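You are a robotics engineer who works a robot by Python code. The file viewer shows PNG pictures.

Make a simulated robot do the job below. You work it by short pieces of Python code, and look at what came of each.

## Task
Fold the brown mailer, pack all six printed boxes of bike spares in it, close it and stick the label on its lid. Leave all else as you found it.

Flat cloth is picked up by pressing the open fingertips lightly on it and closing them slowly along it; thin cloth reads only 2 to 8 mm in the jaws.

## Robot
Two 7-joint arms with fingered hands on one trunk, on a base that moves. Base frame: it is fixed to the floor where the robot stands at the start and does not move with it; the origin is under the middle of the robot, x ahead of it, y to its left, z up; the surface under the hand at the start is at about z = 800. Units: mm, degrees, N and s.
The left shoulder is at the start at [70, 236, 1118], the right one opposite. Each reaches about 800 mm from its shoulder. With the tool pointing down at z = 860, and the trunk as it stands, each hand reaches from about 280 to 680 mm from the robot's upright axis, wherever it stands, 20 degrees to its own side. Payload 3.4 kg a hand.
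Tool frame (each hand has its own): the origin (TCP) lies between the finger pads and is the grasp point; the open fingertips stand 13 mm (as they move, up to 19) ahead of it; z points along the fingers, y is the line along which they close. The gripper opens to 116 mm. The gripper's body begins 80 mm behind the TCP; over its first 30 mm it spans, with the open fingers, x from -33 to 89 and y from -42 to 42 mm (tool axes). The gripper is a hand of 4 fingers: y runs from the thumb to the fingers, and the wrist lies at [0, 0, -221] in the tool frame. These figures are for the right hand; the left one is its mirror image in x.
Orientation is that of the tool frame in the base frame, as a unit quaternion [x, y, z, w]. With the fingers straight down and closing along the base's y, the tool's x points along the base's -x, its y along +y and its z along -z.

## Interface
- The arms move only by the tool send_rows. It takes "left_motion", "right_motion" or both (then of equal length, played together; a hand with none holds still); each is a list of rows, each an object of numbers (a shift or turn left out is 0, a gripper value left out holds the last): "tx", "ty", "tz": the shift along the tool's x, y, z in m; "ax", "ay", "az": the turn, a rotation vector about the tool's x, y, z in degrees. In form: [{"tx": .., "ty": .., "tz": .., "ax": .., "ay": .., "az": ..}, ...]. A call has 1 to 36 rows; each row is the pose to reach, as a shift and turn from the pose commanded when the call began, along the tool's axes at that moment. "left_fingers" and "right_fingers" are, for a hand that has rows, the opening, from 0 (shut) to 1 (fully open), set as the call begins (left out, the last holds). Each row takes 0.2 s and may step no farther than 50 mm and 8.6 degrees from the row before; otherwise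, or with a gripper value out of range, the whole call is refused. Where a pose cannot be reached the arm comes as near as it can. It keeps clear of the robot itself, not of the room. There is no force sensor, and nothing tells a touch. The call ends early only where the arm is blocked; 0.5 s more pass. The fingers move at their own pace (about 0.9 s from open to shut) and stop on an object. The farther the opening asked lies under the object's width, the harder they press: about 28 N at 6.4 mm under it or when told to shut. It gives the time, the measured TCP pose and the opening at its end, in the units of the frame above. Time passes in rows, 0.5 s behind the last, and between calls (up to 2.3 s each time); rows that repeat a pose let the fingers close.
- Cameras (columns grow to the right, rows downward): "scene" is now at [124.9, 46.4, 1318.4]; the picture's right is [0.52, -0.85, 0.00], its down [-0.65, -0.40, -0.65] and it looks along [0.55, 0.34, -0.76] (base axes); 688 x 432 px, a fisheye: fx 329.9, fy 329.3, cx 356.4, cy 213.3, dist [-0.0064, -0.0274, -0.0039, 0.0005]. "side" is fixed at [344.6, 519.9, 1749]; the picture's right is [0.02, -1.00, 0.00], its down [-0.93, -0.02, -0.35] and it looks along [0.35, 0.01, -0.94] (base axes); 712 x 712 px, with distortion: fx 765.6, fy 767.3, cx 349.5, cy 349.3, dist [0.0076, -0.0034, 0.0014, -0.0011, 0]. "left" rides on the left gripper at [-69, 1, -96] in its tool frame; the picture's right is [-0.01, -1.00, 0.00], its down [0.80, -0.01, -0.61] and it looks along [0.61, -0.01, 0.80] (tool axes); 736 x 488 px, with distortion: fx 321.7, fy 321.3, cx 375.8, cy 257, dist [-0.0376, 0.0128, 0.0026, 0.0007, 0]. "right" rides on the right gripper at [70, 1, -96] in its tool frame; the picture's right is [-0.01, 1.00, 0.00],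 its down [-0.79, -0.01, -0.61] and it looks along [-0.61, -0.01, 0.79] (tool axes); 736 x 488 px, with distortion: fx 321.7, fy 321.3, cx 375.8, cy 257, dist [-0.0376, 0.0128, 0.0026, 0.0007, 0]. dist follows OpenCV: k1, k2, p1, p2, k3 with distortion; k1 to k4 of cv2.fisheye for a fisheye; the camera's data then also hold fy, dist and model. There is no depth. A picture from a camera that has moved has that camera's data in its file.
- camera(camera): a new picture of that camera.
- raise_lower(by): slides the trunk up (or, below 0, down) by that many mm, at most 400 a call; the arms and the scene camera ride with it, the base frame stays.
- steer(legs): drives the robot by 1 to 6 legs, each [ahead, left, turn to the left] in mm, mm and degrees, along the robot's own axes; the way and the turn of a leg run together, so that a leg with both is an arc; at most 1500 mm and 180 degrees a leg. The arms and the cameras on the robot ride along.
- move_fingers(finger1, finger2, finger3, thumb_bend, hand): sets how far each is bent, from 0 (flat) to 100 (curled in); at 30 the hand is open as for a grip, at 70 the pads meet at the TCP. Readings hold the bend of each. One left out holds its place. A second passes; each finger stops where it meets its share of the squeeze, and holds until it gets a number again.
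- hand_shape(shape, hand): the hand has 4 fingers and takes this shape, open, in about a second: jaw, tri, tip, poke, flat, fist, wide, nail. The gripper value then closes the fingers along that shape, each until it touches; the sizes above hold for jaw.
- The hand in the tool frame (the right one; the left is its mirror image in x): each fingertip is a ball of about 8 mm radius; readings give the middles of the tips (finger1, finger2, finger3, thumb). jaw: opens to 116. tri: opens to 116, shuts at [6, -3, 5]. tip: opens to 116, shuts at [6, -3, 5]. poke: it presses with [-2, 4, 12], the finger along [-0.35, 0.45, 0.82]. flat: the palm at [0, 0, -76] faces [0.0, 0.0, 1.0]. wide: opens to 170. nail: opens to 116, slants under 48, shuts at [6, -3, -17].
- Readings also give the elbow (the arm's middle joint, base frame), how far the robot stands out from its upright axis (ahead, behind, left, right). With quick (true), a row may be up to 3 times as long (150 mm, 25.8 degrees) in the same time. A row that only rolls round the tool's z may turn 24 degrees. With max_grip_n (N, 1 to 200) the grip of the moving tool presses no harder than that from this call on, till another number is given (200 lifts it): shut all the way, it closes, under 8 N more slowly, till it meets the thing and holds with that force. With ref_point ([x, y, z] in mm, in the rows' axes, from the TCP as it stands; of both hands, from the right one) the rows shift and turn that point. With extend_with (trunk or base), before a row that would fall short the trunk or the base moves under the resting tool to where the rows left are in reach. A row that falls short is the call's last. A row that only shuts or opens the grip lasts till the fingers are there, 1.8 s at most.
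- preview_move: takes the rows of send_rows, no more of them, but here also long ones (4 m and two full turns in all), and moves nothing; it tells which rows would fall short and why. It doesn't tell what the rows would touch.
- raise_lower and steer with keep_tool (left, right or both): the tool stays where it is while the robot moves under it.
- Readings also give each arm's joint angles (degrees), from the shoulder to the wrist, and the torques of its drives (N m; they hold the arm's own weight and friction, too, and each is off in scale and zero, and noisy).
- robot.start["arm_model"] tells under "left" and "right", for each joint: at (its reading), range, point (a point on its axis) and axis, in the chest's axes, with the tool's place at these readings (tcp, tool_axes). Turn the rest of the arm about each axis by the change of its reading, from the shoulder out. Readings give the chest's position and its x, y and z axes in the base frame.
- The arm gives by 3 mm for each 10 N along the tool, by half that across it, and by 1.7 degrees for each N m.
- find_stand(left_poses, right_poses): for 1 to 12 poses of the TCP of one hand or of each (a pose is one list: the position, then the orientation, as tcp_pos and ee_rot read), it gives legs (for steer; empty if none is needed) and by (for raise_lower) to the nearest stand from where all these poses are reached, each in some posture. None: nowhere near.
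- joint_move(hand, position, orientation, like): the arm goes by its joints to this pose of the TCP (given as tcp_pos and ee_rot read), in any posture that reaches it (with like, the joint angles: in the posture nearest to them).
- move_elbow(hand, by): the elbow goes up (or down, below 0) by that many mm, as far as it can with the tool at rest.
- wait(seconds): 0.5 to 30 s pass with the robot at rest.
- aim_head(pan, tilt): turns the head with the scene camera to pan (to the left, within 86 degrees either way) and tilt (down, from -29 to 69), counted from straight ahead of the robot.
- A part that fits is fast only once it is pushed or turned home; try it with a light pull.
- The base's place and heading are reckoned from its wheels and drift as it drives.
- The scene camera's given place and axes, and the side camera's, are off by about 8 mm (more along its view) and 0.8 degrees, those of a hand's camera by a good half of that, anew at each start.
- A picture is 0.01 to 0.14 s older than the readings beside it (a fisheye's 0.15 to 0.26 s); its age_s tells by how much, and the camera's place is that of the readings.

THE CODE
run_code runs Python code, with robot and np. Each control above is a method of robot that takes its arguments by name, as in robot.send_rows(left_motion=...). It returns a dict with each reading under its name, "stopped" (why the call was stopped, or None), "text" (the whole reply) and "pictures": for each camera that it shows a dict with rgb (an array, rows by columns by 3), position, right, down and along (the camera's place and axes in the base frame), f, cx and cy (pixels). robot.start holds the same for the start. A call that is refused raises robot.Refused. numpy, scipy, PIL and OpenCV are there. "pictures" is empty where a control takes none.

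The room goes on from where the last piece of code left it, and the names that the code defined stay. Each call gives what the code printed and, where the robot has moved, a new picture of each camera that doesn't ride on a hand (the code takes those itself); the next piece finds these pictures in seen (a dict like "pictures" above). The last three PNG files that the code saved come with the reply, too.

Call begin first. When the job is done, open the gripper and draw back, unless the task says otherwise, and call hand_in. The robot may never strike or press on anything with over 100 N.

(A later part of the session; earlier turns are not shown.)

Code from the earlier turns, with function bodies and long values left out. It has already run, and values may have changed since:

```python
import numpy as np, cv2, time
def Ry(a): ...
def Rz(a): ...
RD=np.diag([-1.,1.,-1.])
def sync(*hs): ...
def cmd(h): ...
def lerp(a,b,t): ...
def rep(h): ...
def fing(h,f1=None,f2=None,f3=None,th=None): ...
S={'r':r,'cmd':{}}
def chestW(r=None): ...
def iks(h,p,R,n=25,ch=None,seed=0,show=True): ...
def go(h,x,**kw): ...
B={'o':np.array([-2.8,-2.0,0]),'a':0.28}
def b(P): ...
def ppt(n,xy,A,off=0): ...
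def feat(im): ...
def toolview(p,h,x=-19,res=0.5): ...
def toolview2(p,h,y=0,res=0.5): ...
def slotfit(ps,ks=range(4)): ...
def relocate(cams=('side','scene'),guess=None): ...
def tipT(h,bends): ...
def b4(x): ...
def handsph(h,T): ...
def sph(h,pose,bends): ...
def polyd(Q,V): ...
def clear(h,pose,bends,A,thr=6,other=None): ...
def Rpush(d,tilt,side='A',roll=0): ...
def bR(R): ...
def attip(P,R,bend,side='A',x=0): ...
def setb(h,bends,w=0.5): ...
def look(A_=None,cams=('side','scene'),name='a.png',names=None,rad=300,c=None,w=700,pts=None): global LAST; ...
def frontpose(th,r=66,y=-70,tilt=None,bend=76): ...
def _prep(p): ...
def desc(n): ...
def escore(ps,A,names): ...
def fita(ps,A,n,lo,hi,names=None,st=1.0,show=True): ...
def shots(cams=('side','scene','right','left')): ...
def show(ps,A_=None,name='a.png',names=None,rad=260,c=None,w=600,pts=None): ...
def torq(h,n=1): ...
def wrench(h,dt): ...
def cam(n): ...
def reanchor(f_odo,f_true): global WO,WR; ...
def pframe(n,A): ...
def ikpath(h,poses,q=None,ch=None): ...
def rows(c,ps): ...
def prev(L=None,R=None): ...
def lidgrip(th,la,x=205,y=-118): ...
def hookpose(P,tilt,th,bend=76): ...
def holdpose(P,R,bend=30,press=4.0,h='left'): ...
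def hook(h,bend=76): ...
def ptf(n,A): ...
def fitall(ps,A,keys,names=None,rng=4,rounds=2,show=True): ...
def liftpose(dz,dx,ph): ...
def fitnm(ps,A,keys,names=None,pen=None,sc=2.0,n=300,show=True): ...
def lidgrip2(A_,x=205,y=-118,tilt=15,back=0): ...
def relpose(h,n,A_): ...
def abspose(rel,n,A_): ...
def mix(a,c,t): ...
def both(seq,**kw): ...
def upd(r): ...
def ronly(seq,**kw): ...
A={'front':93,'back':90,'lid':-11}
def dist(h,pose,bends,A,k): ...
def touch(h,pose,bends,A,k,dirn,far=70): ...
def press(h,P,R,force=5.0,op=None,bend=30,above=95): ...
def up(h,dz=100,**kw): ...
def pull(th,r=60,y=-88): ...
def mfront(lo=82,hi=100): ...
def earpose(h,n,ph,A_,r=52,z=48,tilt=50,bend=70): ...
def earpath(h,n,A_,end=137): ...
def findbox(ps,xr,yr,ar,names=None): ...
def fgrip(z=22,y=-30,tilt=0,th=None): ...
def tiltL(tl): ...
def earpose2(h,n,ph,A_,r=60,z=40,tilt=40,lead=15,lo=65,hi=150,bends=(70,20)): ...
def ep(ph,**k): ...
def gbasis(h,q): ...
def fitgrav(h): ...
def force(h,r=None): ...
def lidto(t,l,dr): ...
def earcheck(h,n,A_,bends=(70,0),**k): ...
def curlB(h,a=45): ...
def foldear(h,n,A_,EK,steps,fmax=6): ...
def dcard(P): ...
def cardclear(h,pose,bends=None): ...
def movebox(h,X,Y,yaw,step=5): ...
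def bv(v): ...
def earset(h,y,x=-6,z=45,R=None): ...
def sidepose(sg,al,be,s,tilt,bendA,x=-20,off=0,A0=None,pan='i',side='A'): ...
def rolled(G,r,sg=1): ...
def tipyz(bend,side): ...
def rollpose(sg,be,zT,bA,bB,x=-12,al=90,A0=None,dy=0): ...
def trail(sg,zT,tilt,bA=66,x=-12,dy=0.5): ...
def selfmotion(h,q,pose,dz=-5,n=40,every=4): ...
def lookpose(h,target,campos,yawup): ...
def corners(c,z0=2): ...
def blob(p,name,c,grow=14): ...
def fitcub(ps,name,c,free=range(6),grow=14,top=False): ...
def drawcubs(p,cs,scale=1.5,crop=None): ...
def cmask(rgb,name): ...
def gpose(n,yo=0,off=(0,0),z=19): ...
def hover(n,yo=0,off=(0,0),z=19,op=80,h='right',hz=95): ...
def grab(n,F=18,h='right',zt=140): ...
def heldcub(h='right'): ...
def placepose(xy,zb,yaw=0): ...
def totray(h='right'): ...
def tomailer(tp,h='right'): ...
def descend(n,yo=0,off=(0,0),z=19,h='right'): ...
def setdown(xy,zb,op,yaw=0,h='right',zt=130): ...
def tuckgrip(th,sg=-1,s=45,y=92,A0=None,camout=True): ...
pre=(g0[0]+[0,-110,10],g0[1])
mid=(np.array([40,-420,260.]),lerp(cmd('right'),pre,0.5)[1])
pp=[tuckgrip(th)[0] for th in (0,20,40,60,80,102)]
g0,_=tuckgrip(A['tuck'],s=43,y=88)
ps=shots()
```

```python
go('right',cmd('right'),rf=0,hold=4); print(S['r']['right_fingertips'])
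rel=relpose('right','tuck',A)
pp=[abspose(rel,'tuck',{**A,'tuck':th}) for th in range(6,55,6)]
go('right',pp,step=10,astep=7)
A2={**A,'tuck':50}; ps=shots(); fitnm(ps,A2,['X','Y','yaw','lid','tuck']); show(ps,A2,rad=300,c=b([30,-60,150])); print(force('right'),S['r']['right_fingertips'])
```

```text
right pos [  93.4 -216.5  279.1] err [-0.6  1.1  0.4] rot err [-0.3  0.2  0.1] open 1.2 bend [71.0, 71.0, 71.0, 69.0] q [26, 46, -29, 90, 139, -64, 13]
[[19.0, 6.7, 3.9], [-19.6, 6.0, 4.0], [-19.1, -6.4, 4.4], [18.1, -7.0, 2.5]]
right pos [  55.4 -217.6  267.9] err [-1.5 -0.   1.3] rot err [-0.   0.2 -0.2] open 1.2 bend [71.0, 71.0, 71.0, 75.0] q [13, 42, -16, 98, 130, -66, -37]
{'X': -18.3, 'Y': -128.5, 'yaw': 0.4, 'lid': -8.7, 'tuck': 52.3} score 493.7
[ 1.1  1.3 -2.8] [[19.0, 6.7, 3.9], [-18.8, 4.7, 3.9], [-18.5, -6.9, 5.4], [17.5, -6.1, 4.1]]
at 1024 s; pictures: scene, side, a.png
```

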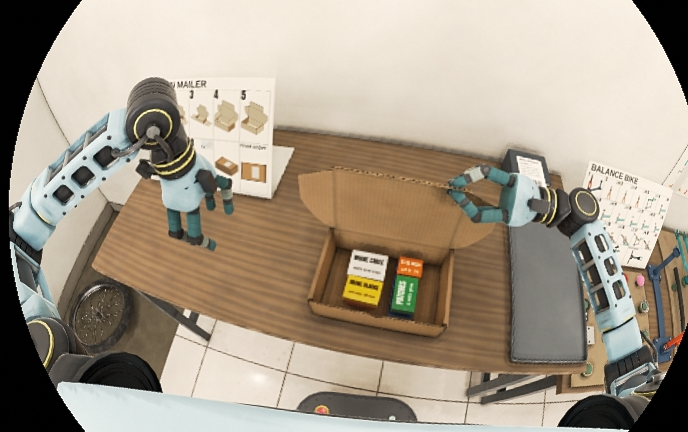

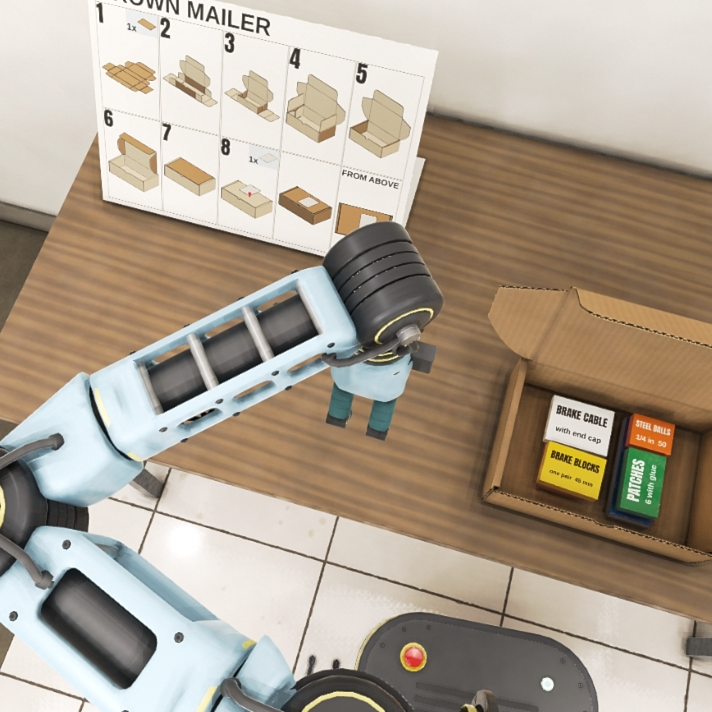

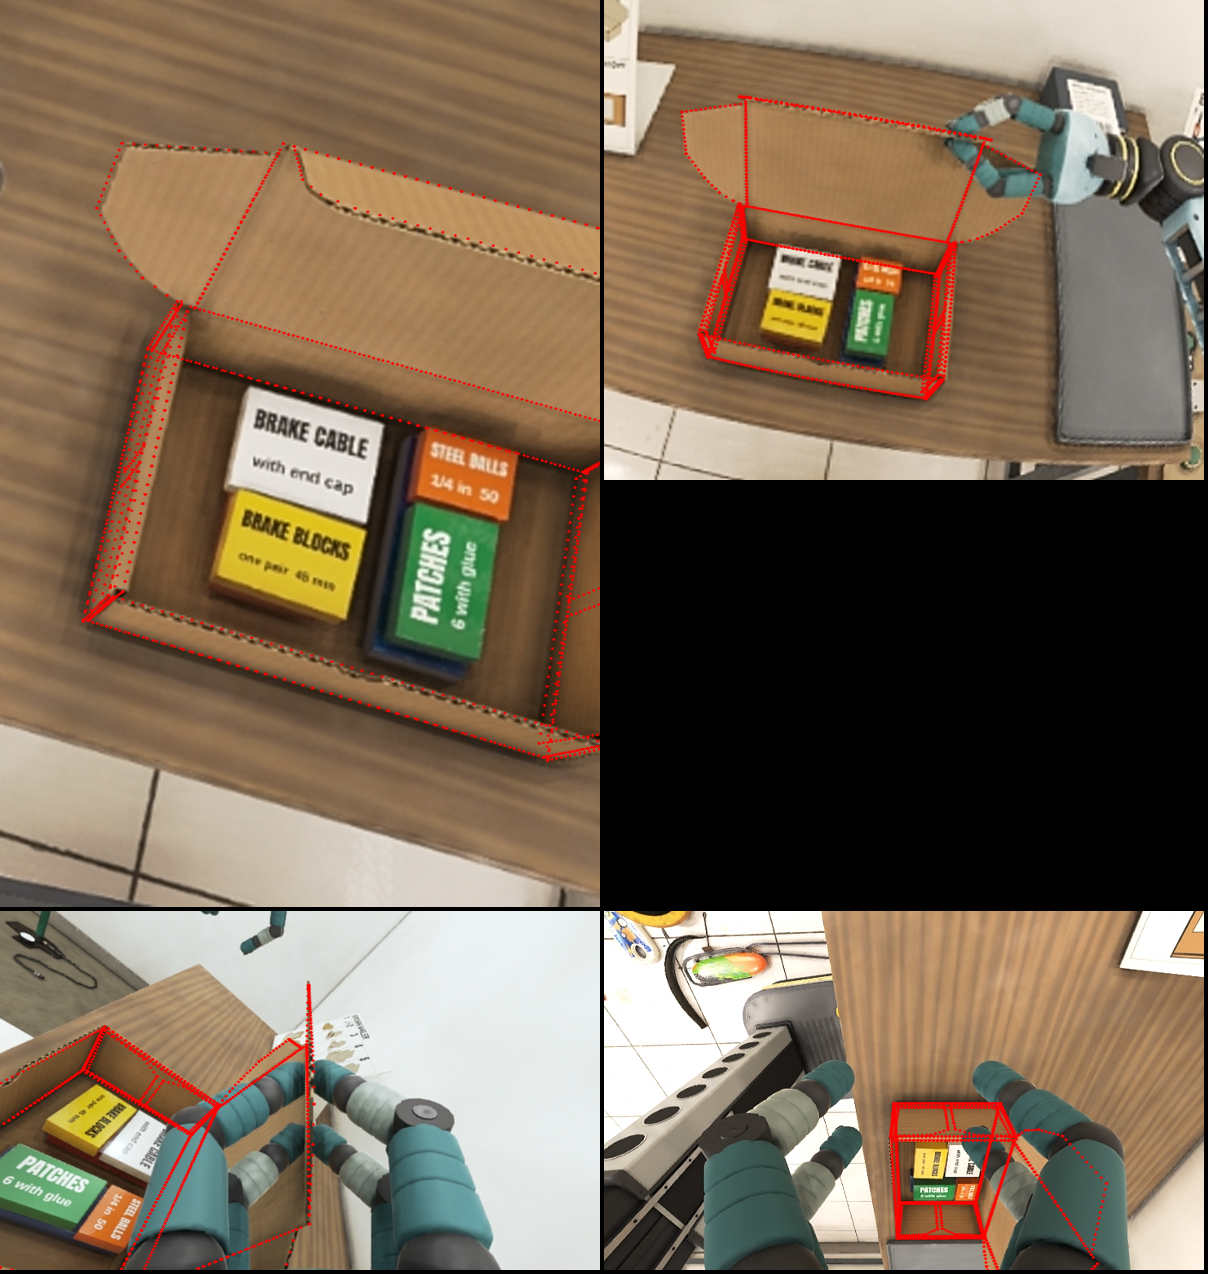

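```python
pp=[abspose(rel,'tuck',{**A,'tuck':th}) for th in range(60,106,5)]
go('right',pp,step=10,astep=7,hold=2); print(force('right'))
A2={**A,'tuck':104}; ps=shots(); fitnm(ps,A2,['lid','tuck']); show(ps,A2,rad=260,c=b([30,-60,150]),name='b.png')
pp=[abspose(rel,'tuck',{**A,'tuck':th}) for th in range(98,60,-7)]
go('right',pp,step=10,astep=7.5,quiet=True); go('right',cmd('right'),rf=0.3,hold=3,quiet=True)
p,R=cmd('right'); go('right',(p+[0,-70,0],R),step=15,quiet=True)
A['tuck']=63; ps=shots(); fitnm(ps,A,['X','Y','yaw','lid','tuck']); show(ps,A,rad=260,c=b([30,-60,150]))
```

```text
right pos [  45.  -217.   233.4] err [-0.8 -0.9  1.7] rot err [ 0.2 -0.1 -0. ] open 1.3 bend [71.0, 71.0, 71.0, 69.0] q [7, 34, -11, 96, 123, -72, -90]
[ 0.6  3.1 -3.8]
{'lid': -8.9, 'tuck': 105.9} score 473.3
{'X': -18.2, 'Y': -128.6, 'yaw': 0.4, 'lid': -8.9, 'tuck': 63.4} score 542.8
at 1032 s; pictures: scene, side, b.png, a.png
```

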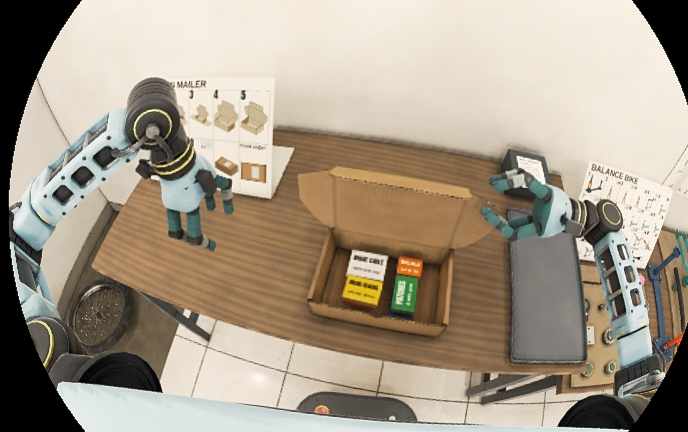

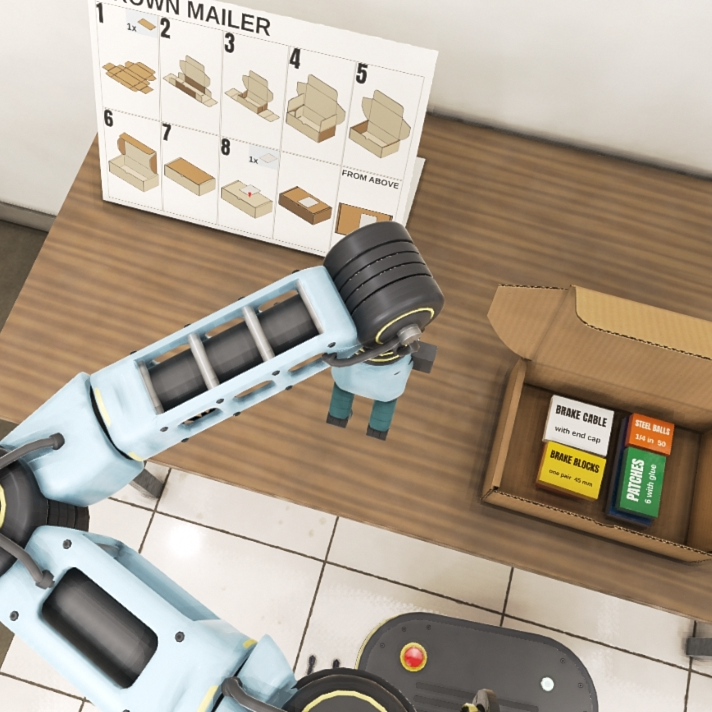

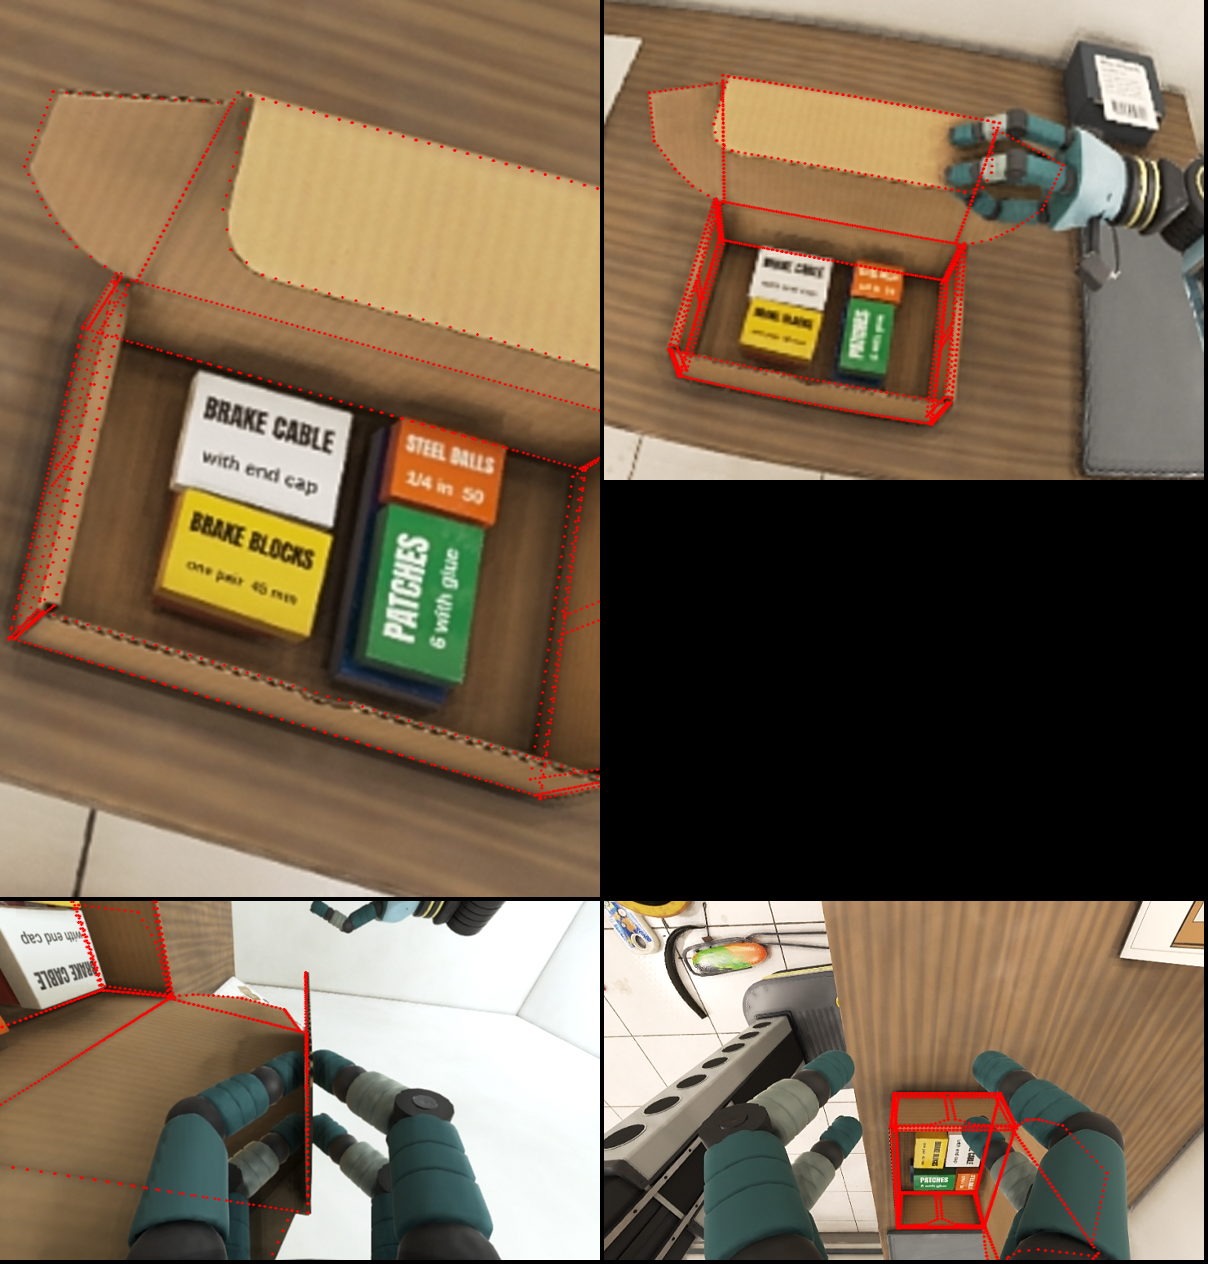

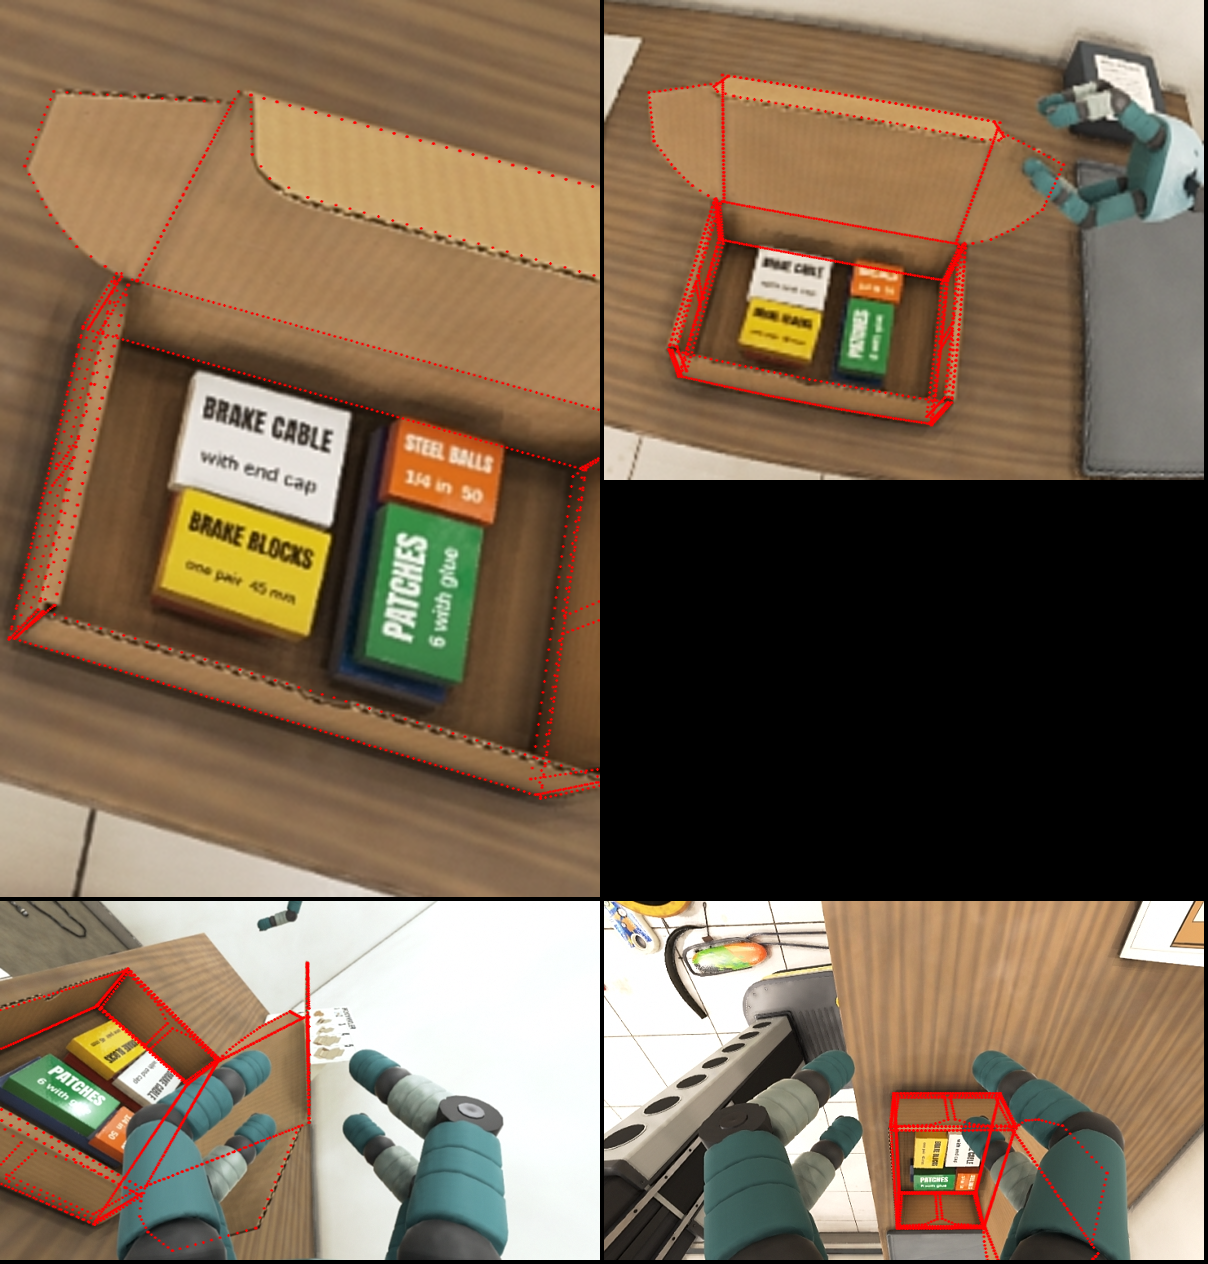

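```python
def lidR(h,psi,A0=None,t=0):
    F=pframe('lid',A0 or A); l,yv,m=F[:,0],F[:,1],-F[:,2]; sg=1 if h=='left' else -1
    z=-sg*yv*np.cos(np.radians(psi))-m*np.sin(np.radians(psi)); x=-sg*l; y=np.cross(z,x); R=np.c_[x,y,z]
    return R@Ry(t*sg) if t else R
def dustpose(h,d,w=42,l=62,psi=0,bA=76,off=0,A0=None):
    sg=1 if h=='left' else -1; n='dL' if sg>0 else 'dR'; A2={**(A0 or A),n:d}
    P=ppt(n,[160+l,sg*(117.5+w)],A2,off=-9.4-off)[0]
    return attip(P,lidR(h,psi,A2),bA,'A'),A2
print(np.round(lidR('right',0),2),np.round(lidR('left',0),2))
wl=(b([-30,124.3,48]),bR(RD)); print(clear('left',wl,52,A,thr=15))
pp=[]
for d,off in ((0,14),(0,0),(30,0),(60,0),(90,0),(104,0)):
    P_,A2=dustpose('right',d,off=off); pp.append(P_); print(d,np.round(P_[0]),clear('right',P_,(76,20),A2,other=(wl,66)))
pre=(pp[0][0]+[0,-70,0],pp[0][1]); p,R=cmd('right'); mid=(p+[0,-90,0],R)
for t in np.linspace(0,1,6): print(clear('right',lerp(mid,pre,t),(76,20),A,thr=15),end=' ')
prev(R=[mid,pre]+pp); ikpath('right',[mid,pre]+pp)
```

```text
[[ 0.16  0.99 -0.01]
 [ 0.    0.01  1.  ]
 [ 0.99 -0.16  0.  ]] [[-0.16  0.99  0.01]
 [-0.    0.01 -1.  ]
 [-0.99 -0.16  0.  ]]
[]
0 [  98. -286.  137.] []
0 [  84. -286.  139.] ['dR:t1 -0']
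30 [  62. -285.  142.] ['dR:t0 -0']
60 [  44. -273.  145.] ['dR:t0 -0']
90 [  33. -254.  147.] ['dR:t0 -0']
104 [  32. -243.  147.] ['dR:t0 -0']
[] [] [] [] [] [] ok
   q [7, 44, 5, 82, 133, -93, -49] m 22 err 0.0 0.0 elbow [-248. -565.  257.] wrist [  55. -597.  261.]
   q [28, 32, -10, 42, 120, -101, -9] m 14 err 0.0 0.0 elbow [-173. -504.  253.] wrist [ 100. -577.  137.]
   q [22, 25, -7, 55, 116, -93, -4] m 22 err 0.0 0.0 elbow [-190. -480.  228.] wrist [ 100. -507.  137.]
   q [18, 26, -5, 61, 116, -92, -2] m 23 err 0.0 0.0 elbow [-207. -485.  221.] wrist [  86. -507.  139.]
   q [12, 27, -3, 69, 117, -91, 0] m 24 err 0.0 0.0 elbow [-232. -493.  213.] wrist [  64. -507.  142.]
   q [6, 26, -2, 76, 117, -88, 2] m 27 err 0.0 0.0 elbow [-253. -494.  207.] wrist [  45. -495.  145.]
   q [4, 25, -3, 81, 115, -85, 4] m 30 err 0.0 0.0 elbow [-265. -489.  202.] wrist [  35. -475.  147.]
   q [4, 24, -3, 82, 115, -84, 4] m 31 err 0.0 0.0 elbow [-266. -485.  200.] wrist [  34. -465.  147.]
at 1032 s; pictures: scene, side
```

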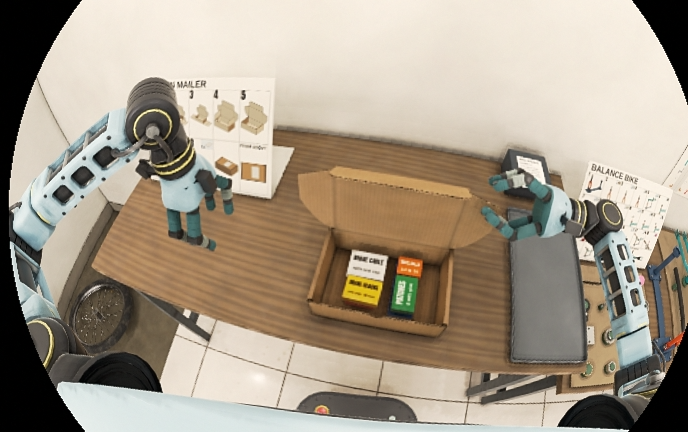

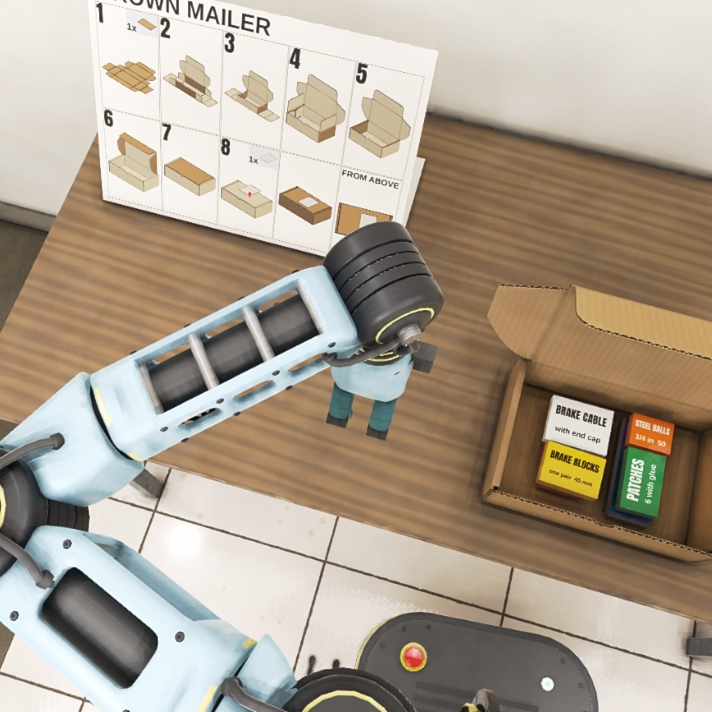

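```python
go('left',[(np.array([-70,60,200.]),Rz(45)@RD),(wl[0]+[0,0,85],wl[1])],step=30,quiet=True)
go('left',wl,step=15,quiet=True); go('left',wl,lf=0,hold=4,max_grip_n=15); print(force('left'))
pre=(pp[0][0]+[0,-55,0],pp[0][1]); p,R=cmd('right'); mid=(p+[0,-70,0],R)
go('right',mid,step=25,quiet=True); setb('right',(30,20),0.5); fing('right',76,76,None,None); upd(robot.wait(seconds=0.8)); print(S['r']['right_fingertips'])
print([clear('right',lerp(mid,pre,t),None,A,thr=12) for t in np.linspace(0,1,8)])
go('right',pre,step=25)
ps=shots(); fitnm(ps,A,['X','Y','yaw','lid','dR']); show(ps,A,rad=300,c=b([30,-60,100]))
```

```text
left pos [-50.   -6.6  47.4] err [-0.9 -2.1 -0.6] rot err [-0.1 -0.  -0.4] open 6.0 bend [68.0, 69.0, 70.0, 69.0] q [56, 38, -85, 110, -121, 83, -24]
[ 0.5 -1.4  2.1]
[[19.2, -1.1, -2.1], [-19.0, -0.7, -1.6], [-18.6, -74.5, 1.2], [19.1, -76.4, 1.2]]
[[], [], [], [], [], [], [], []]
right pos [  97.7 -341.6  136.2] err [-0.5 -0.8 -0.4] rot err [ 0.2 -0.2  0.2] open 59.2 bend [76.0, 76.0, 20.0, 11.0] q [28, 38, -27, 46, 137, -94, -12]
{'X': -17.4, 'Y': -128.5, 'yaw': 0.4, 'lid': -8.9, 'dR': 0.6} score 353.4
at 1048 s; pictures: scene, side, a.png
```

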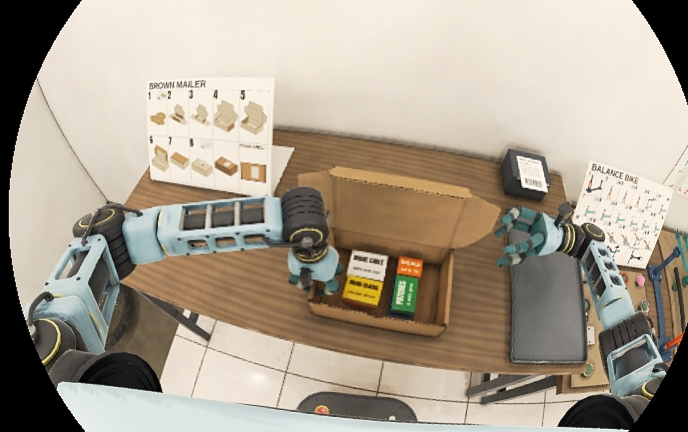

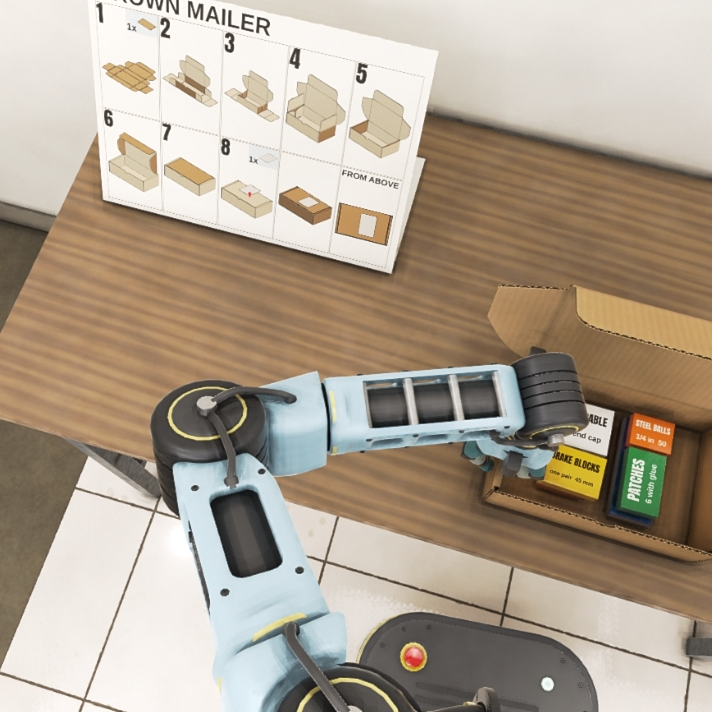

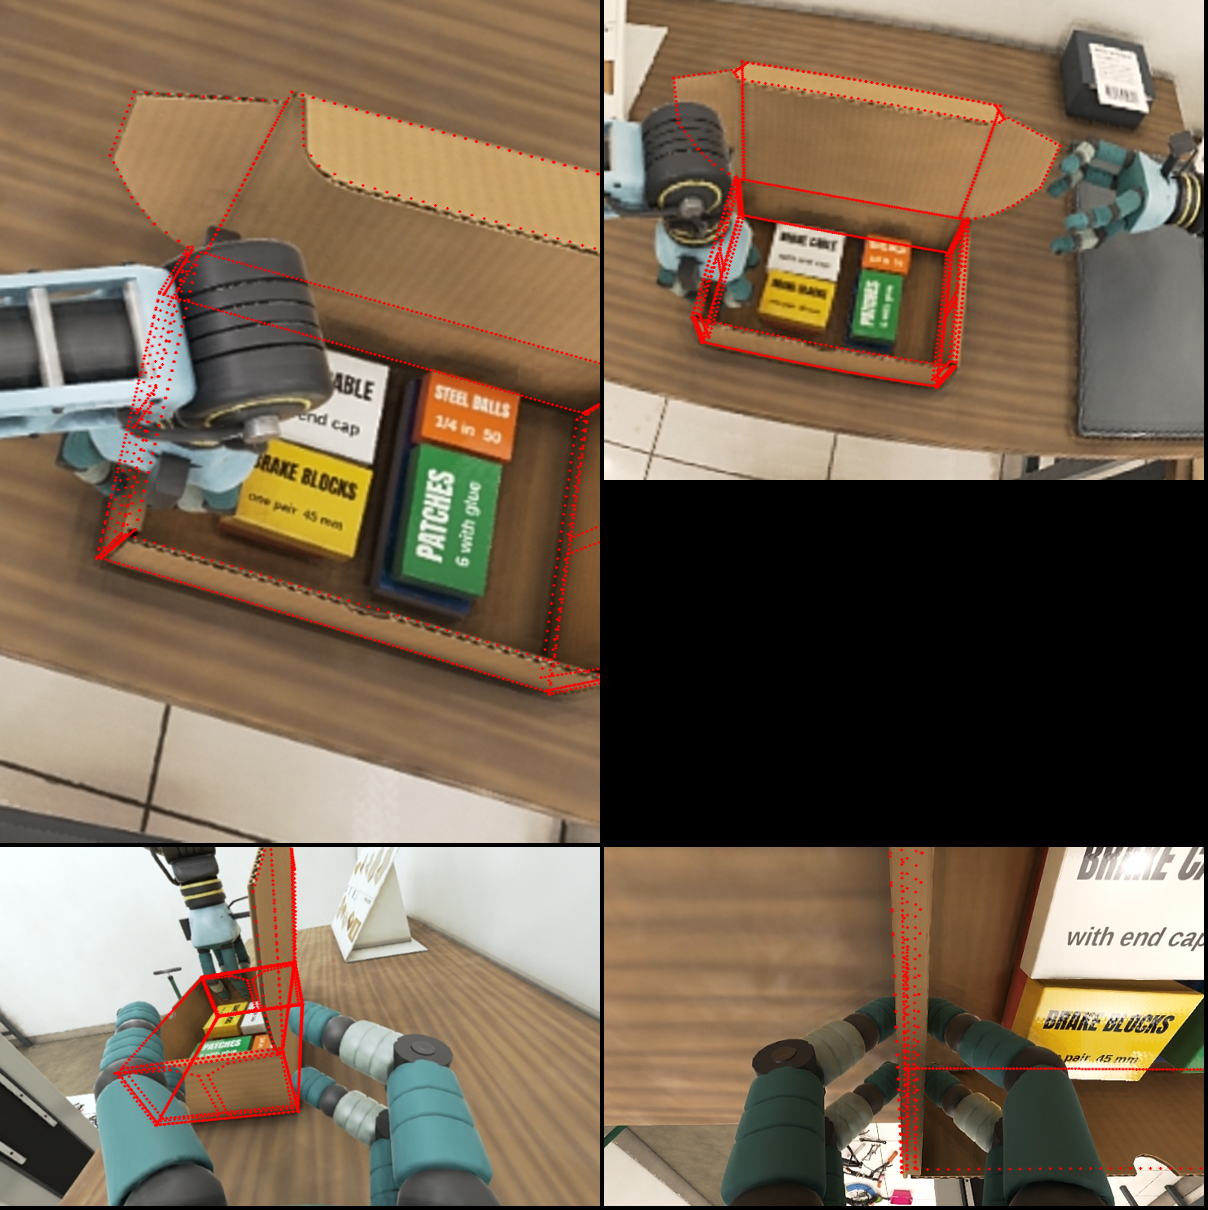

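```python
Al={**A,'lid':-5}
pp=[dustpose('right',0,off=14)[0],dustpose('right',0)[0]]+[dustpose('right',d,A0=Al)[0] for d in (15,30,45,60)]
go('right',pp,step=8)
A2={**Al,'dR':58}; ps=shots(); fita(ps,A2,'lid',-12,12,names=['lid','tuck','dL']); fitnm(ps,A2,['lid','dR','tuck']); show(ps,A2,rad=300,c=b([30,-60,100])); print(force('right'))
```

```text
right pos [  40.2 -274.3  144.7] err [ 0.1 -1.1  1. ] rot err [-0.2 -0.3 -0. ] open 59.3 bend [76.0, 75.0, 20.0, 11.0] q [10, 43, -24, 78, 139, -76, -11]
lid [(3.0, 14.5), (-3.0, 1.2), (-9.0, 0.0)]
{'lid': 2.9, 'dR': 59.5, 'tuck': 76.0} score 210.5
[-2.3  2.2  0.3]
at 1052 s; pictures: scene, side, a.png
```

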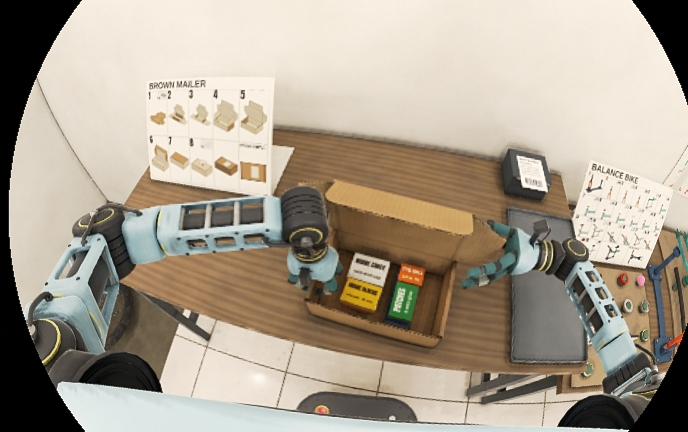

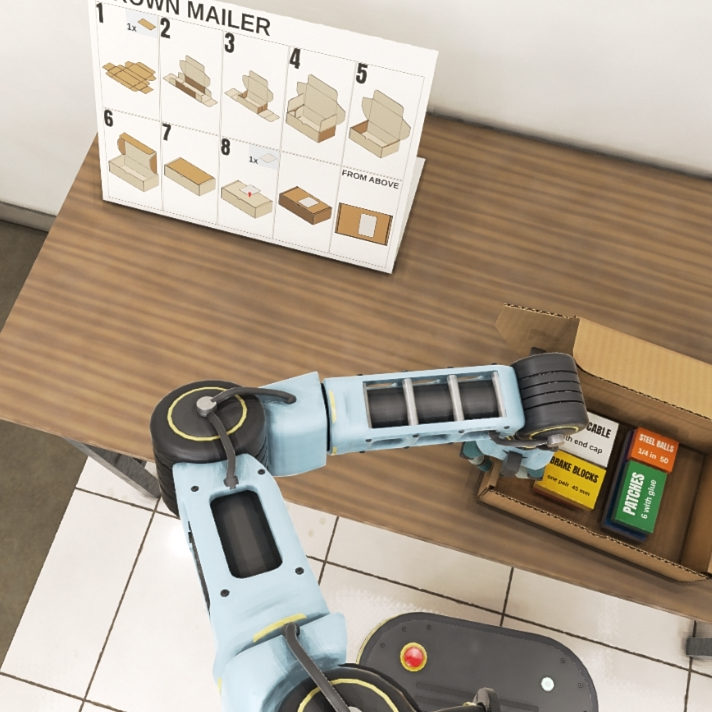

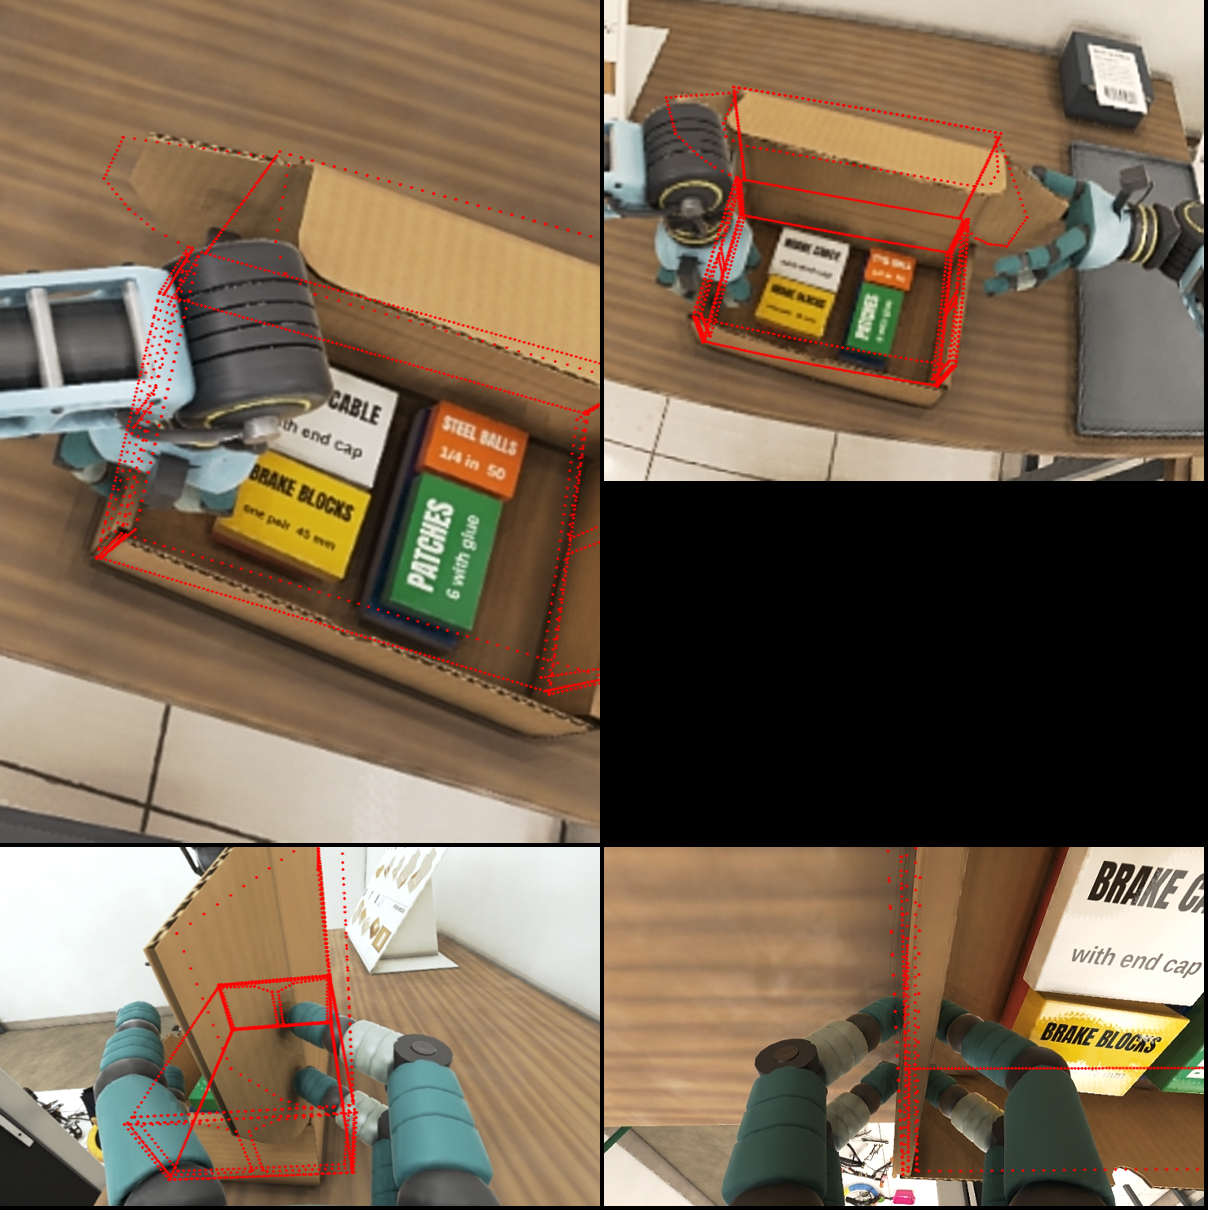

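```python
pv=b([-30,124.3,0]); best=None
for yw in np.arange(-8,-2,0.5):
    B['a']=yw; B['o']=pv-Rz(yw)@[-30,124.3,0]; s=escore(ps,A2,['floor','front','pL','pR','back'])
    if best is None or s>best[0]: best=(s,yw,B['o'].copy())
B['a'],B['o']=best[1],best[2]; print(best)
fita(ps,A2,'lid',-12,12,names=['lid','dL']); A2['tuck']=63; fita(ps,A2,'dR',5,60); fitnm(ps,A2,['X','Y','yaw','lid','dR','tuck']); show(ps,A2,rad=300,c=b([30,-60,100]),name='b.png')
go('right',[pp[3],pp[2],pp[1],pp[0],(pp[0][0]+[0,-55,0],pp[0][1])],step=10)
ps=shots(); A2.update(lid=-5,dR=10); fita(ps,A2,'lid',-12,12,names=['lid','dL']); fita(ps,A2,'dR',-5,40); fitnm(ps,A2,['X','Y','yaw','lid','dR','tuck']); show(ps,A2,rad=300,c=b([30,-60,100]))
```

```text
(np.float64(139.13308030238667), np.float64(-6.0), array([ -31.49, -131.17,    0.  ]))
lid [(2.0, 25.5), (-5.0, 0.6)]
dR [(9.0, 5.1), (16.0, 3.7), (24.0, 2.7)]
{'X': -31.9, 'Y': -130.2, 'yaw': -5.8, 'lid': 2.2, 'dR': 9.4, 'tuck': 63.7} score 330.8
right pos [  98.7 -339.7  136.7] err [-0.3  1.   0. ] rot err [-0.1 -0.1  0.1] open 58.1 bend [76.0, 76.0, 20.0, 31.0] q [28, 38, -26, 47, 136, -94, -12]
lid [(-9.0, 18.2), (0.0, 1.7), (5.0, 0.8)]
dR [(-4.0, 4.0), (17.0, 0.2), (22.0, 0.1)]
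{'X': -27.4, 'Y': -129.5, 'yaw': -4.0, 'lid': -8.5, 'dR': 0.8, 'tuck': 65.5} score 355.2
at 1055 s; pictures: scene, side, b.png, a.png
```

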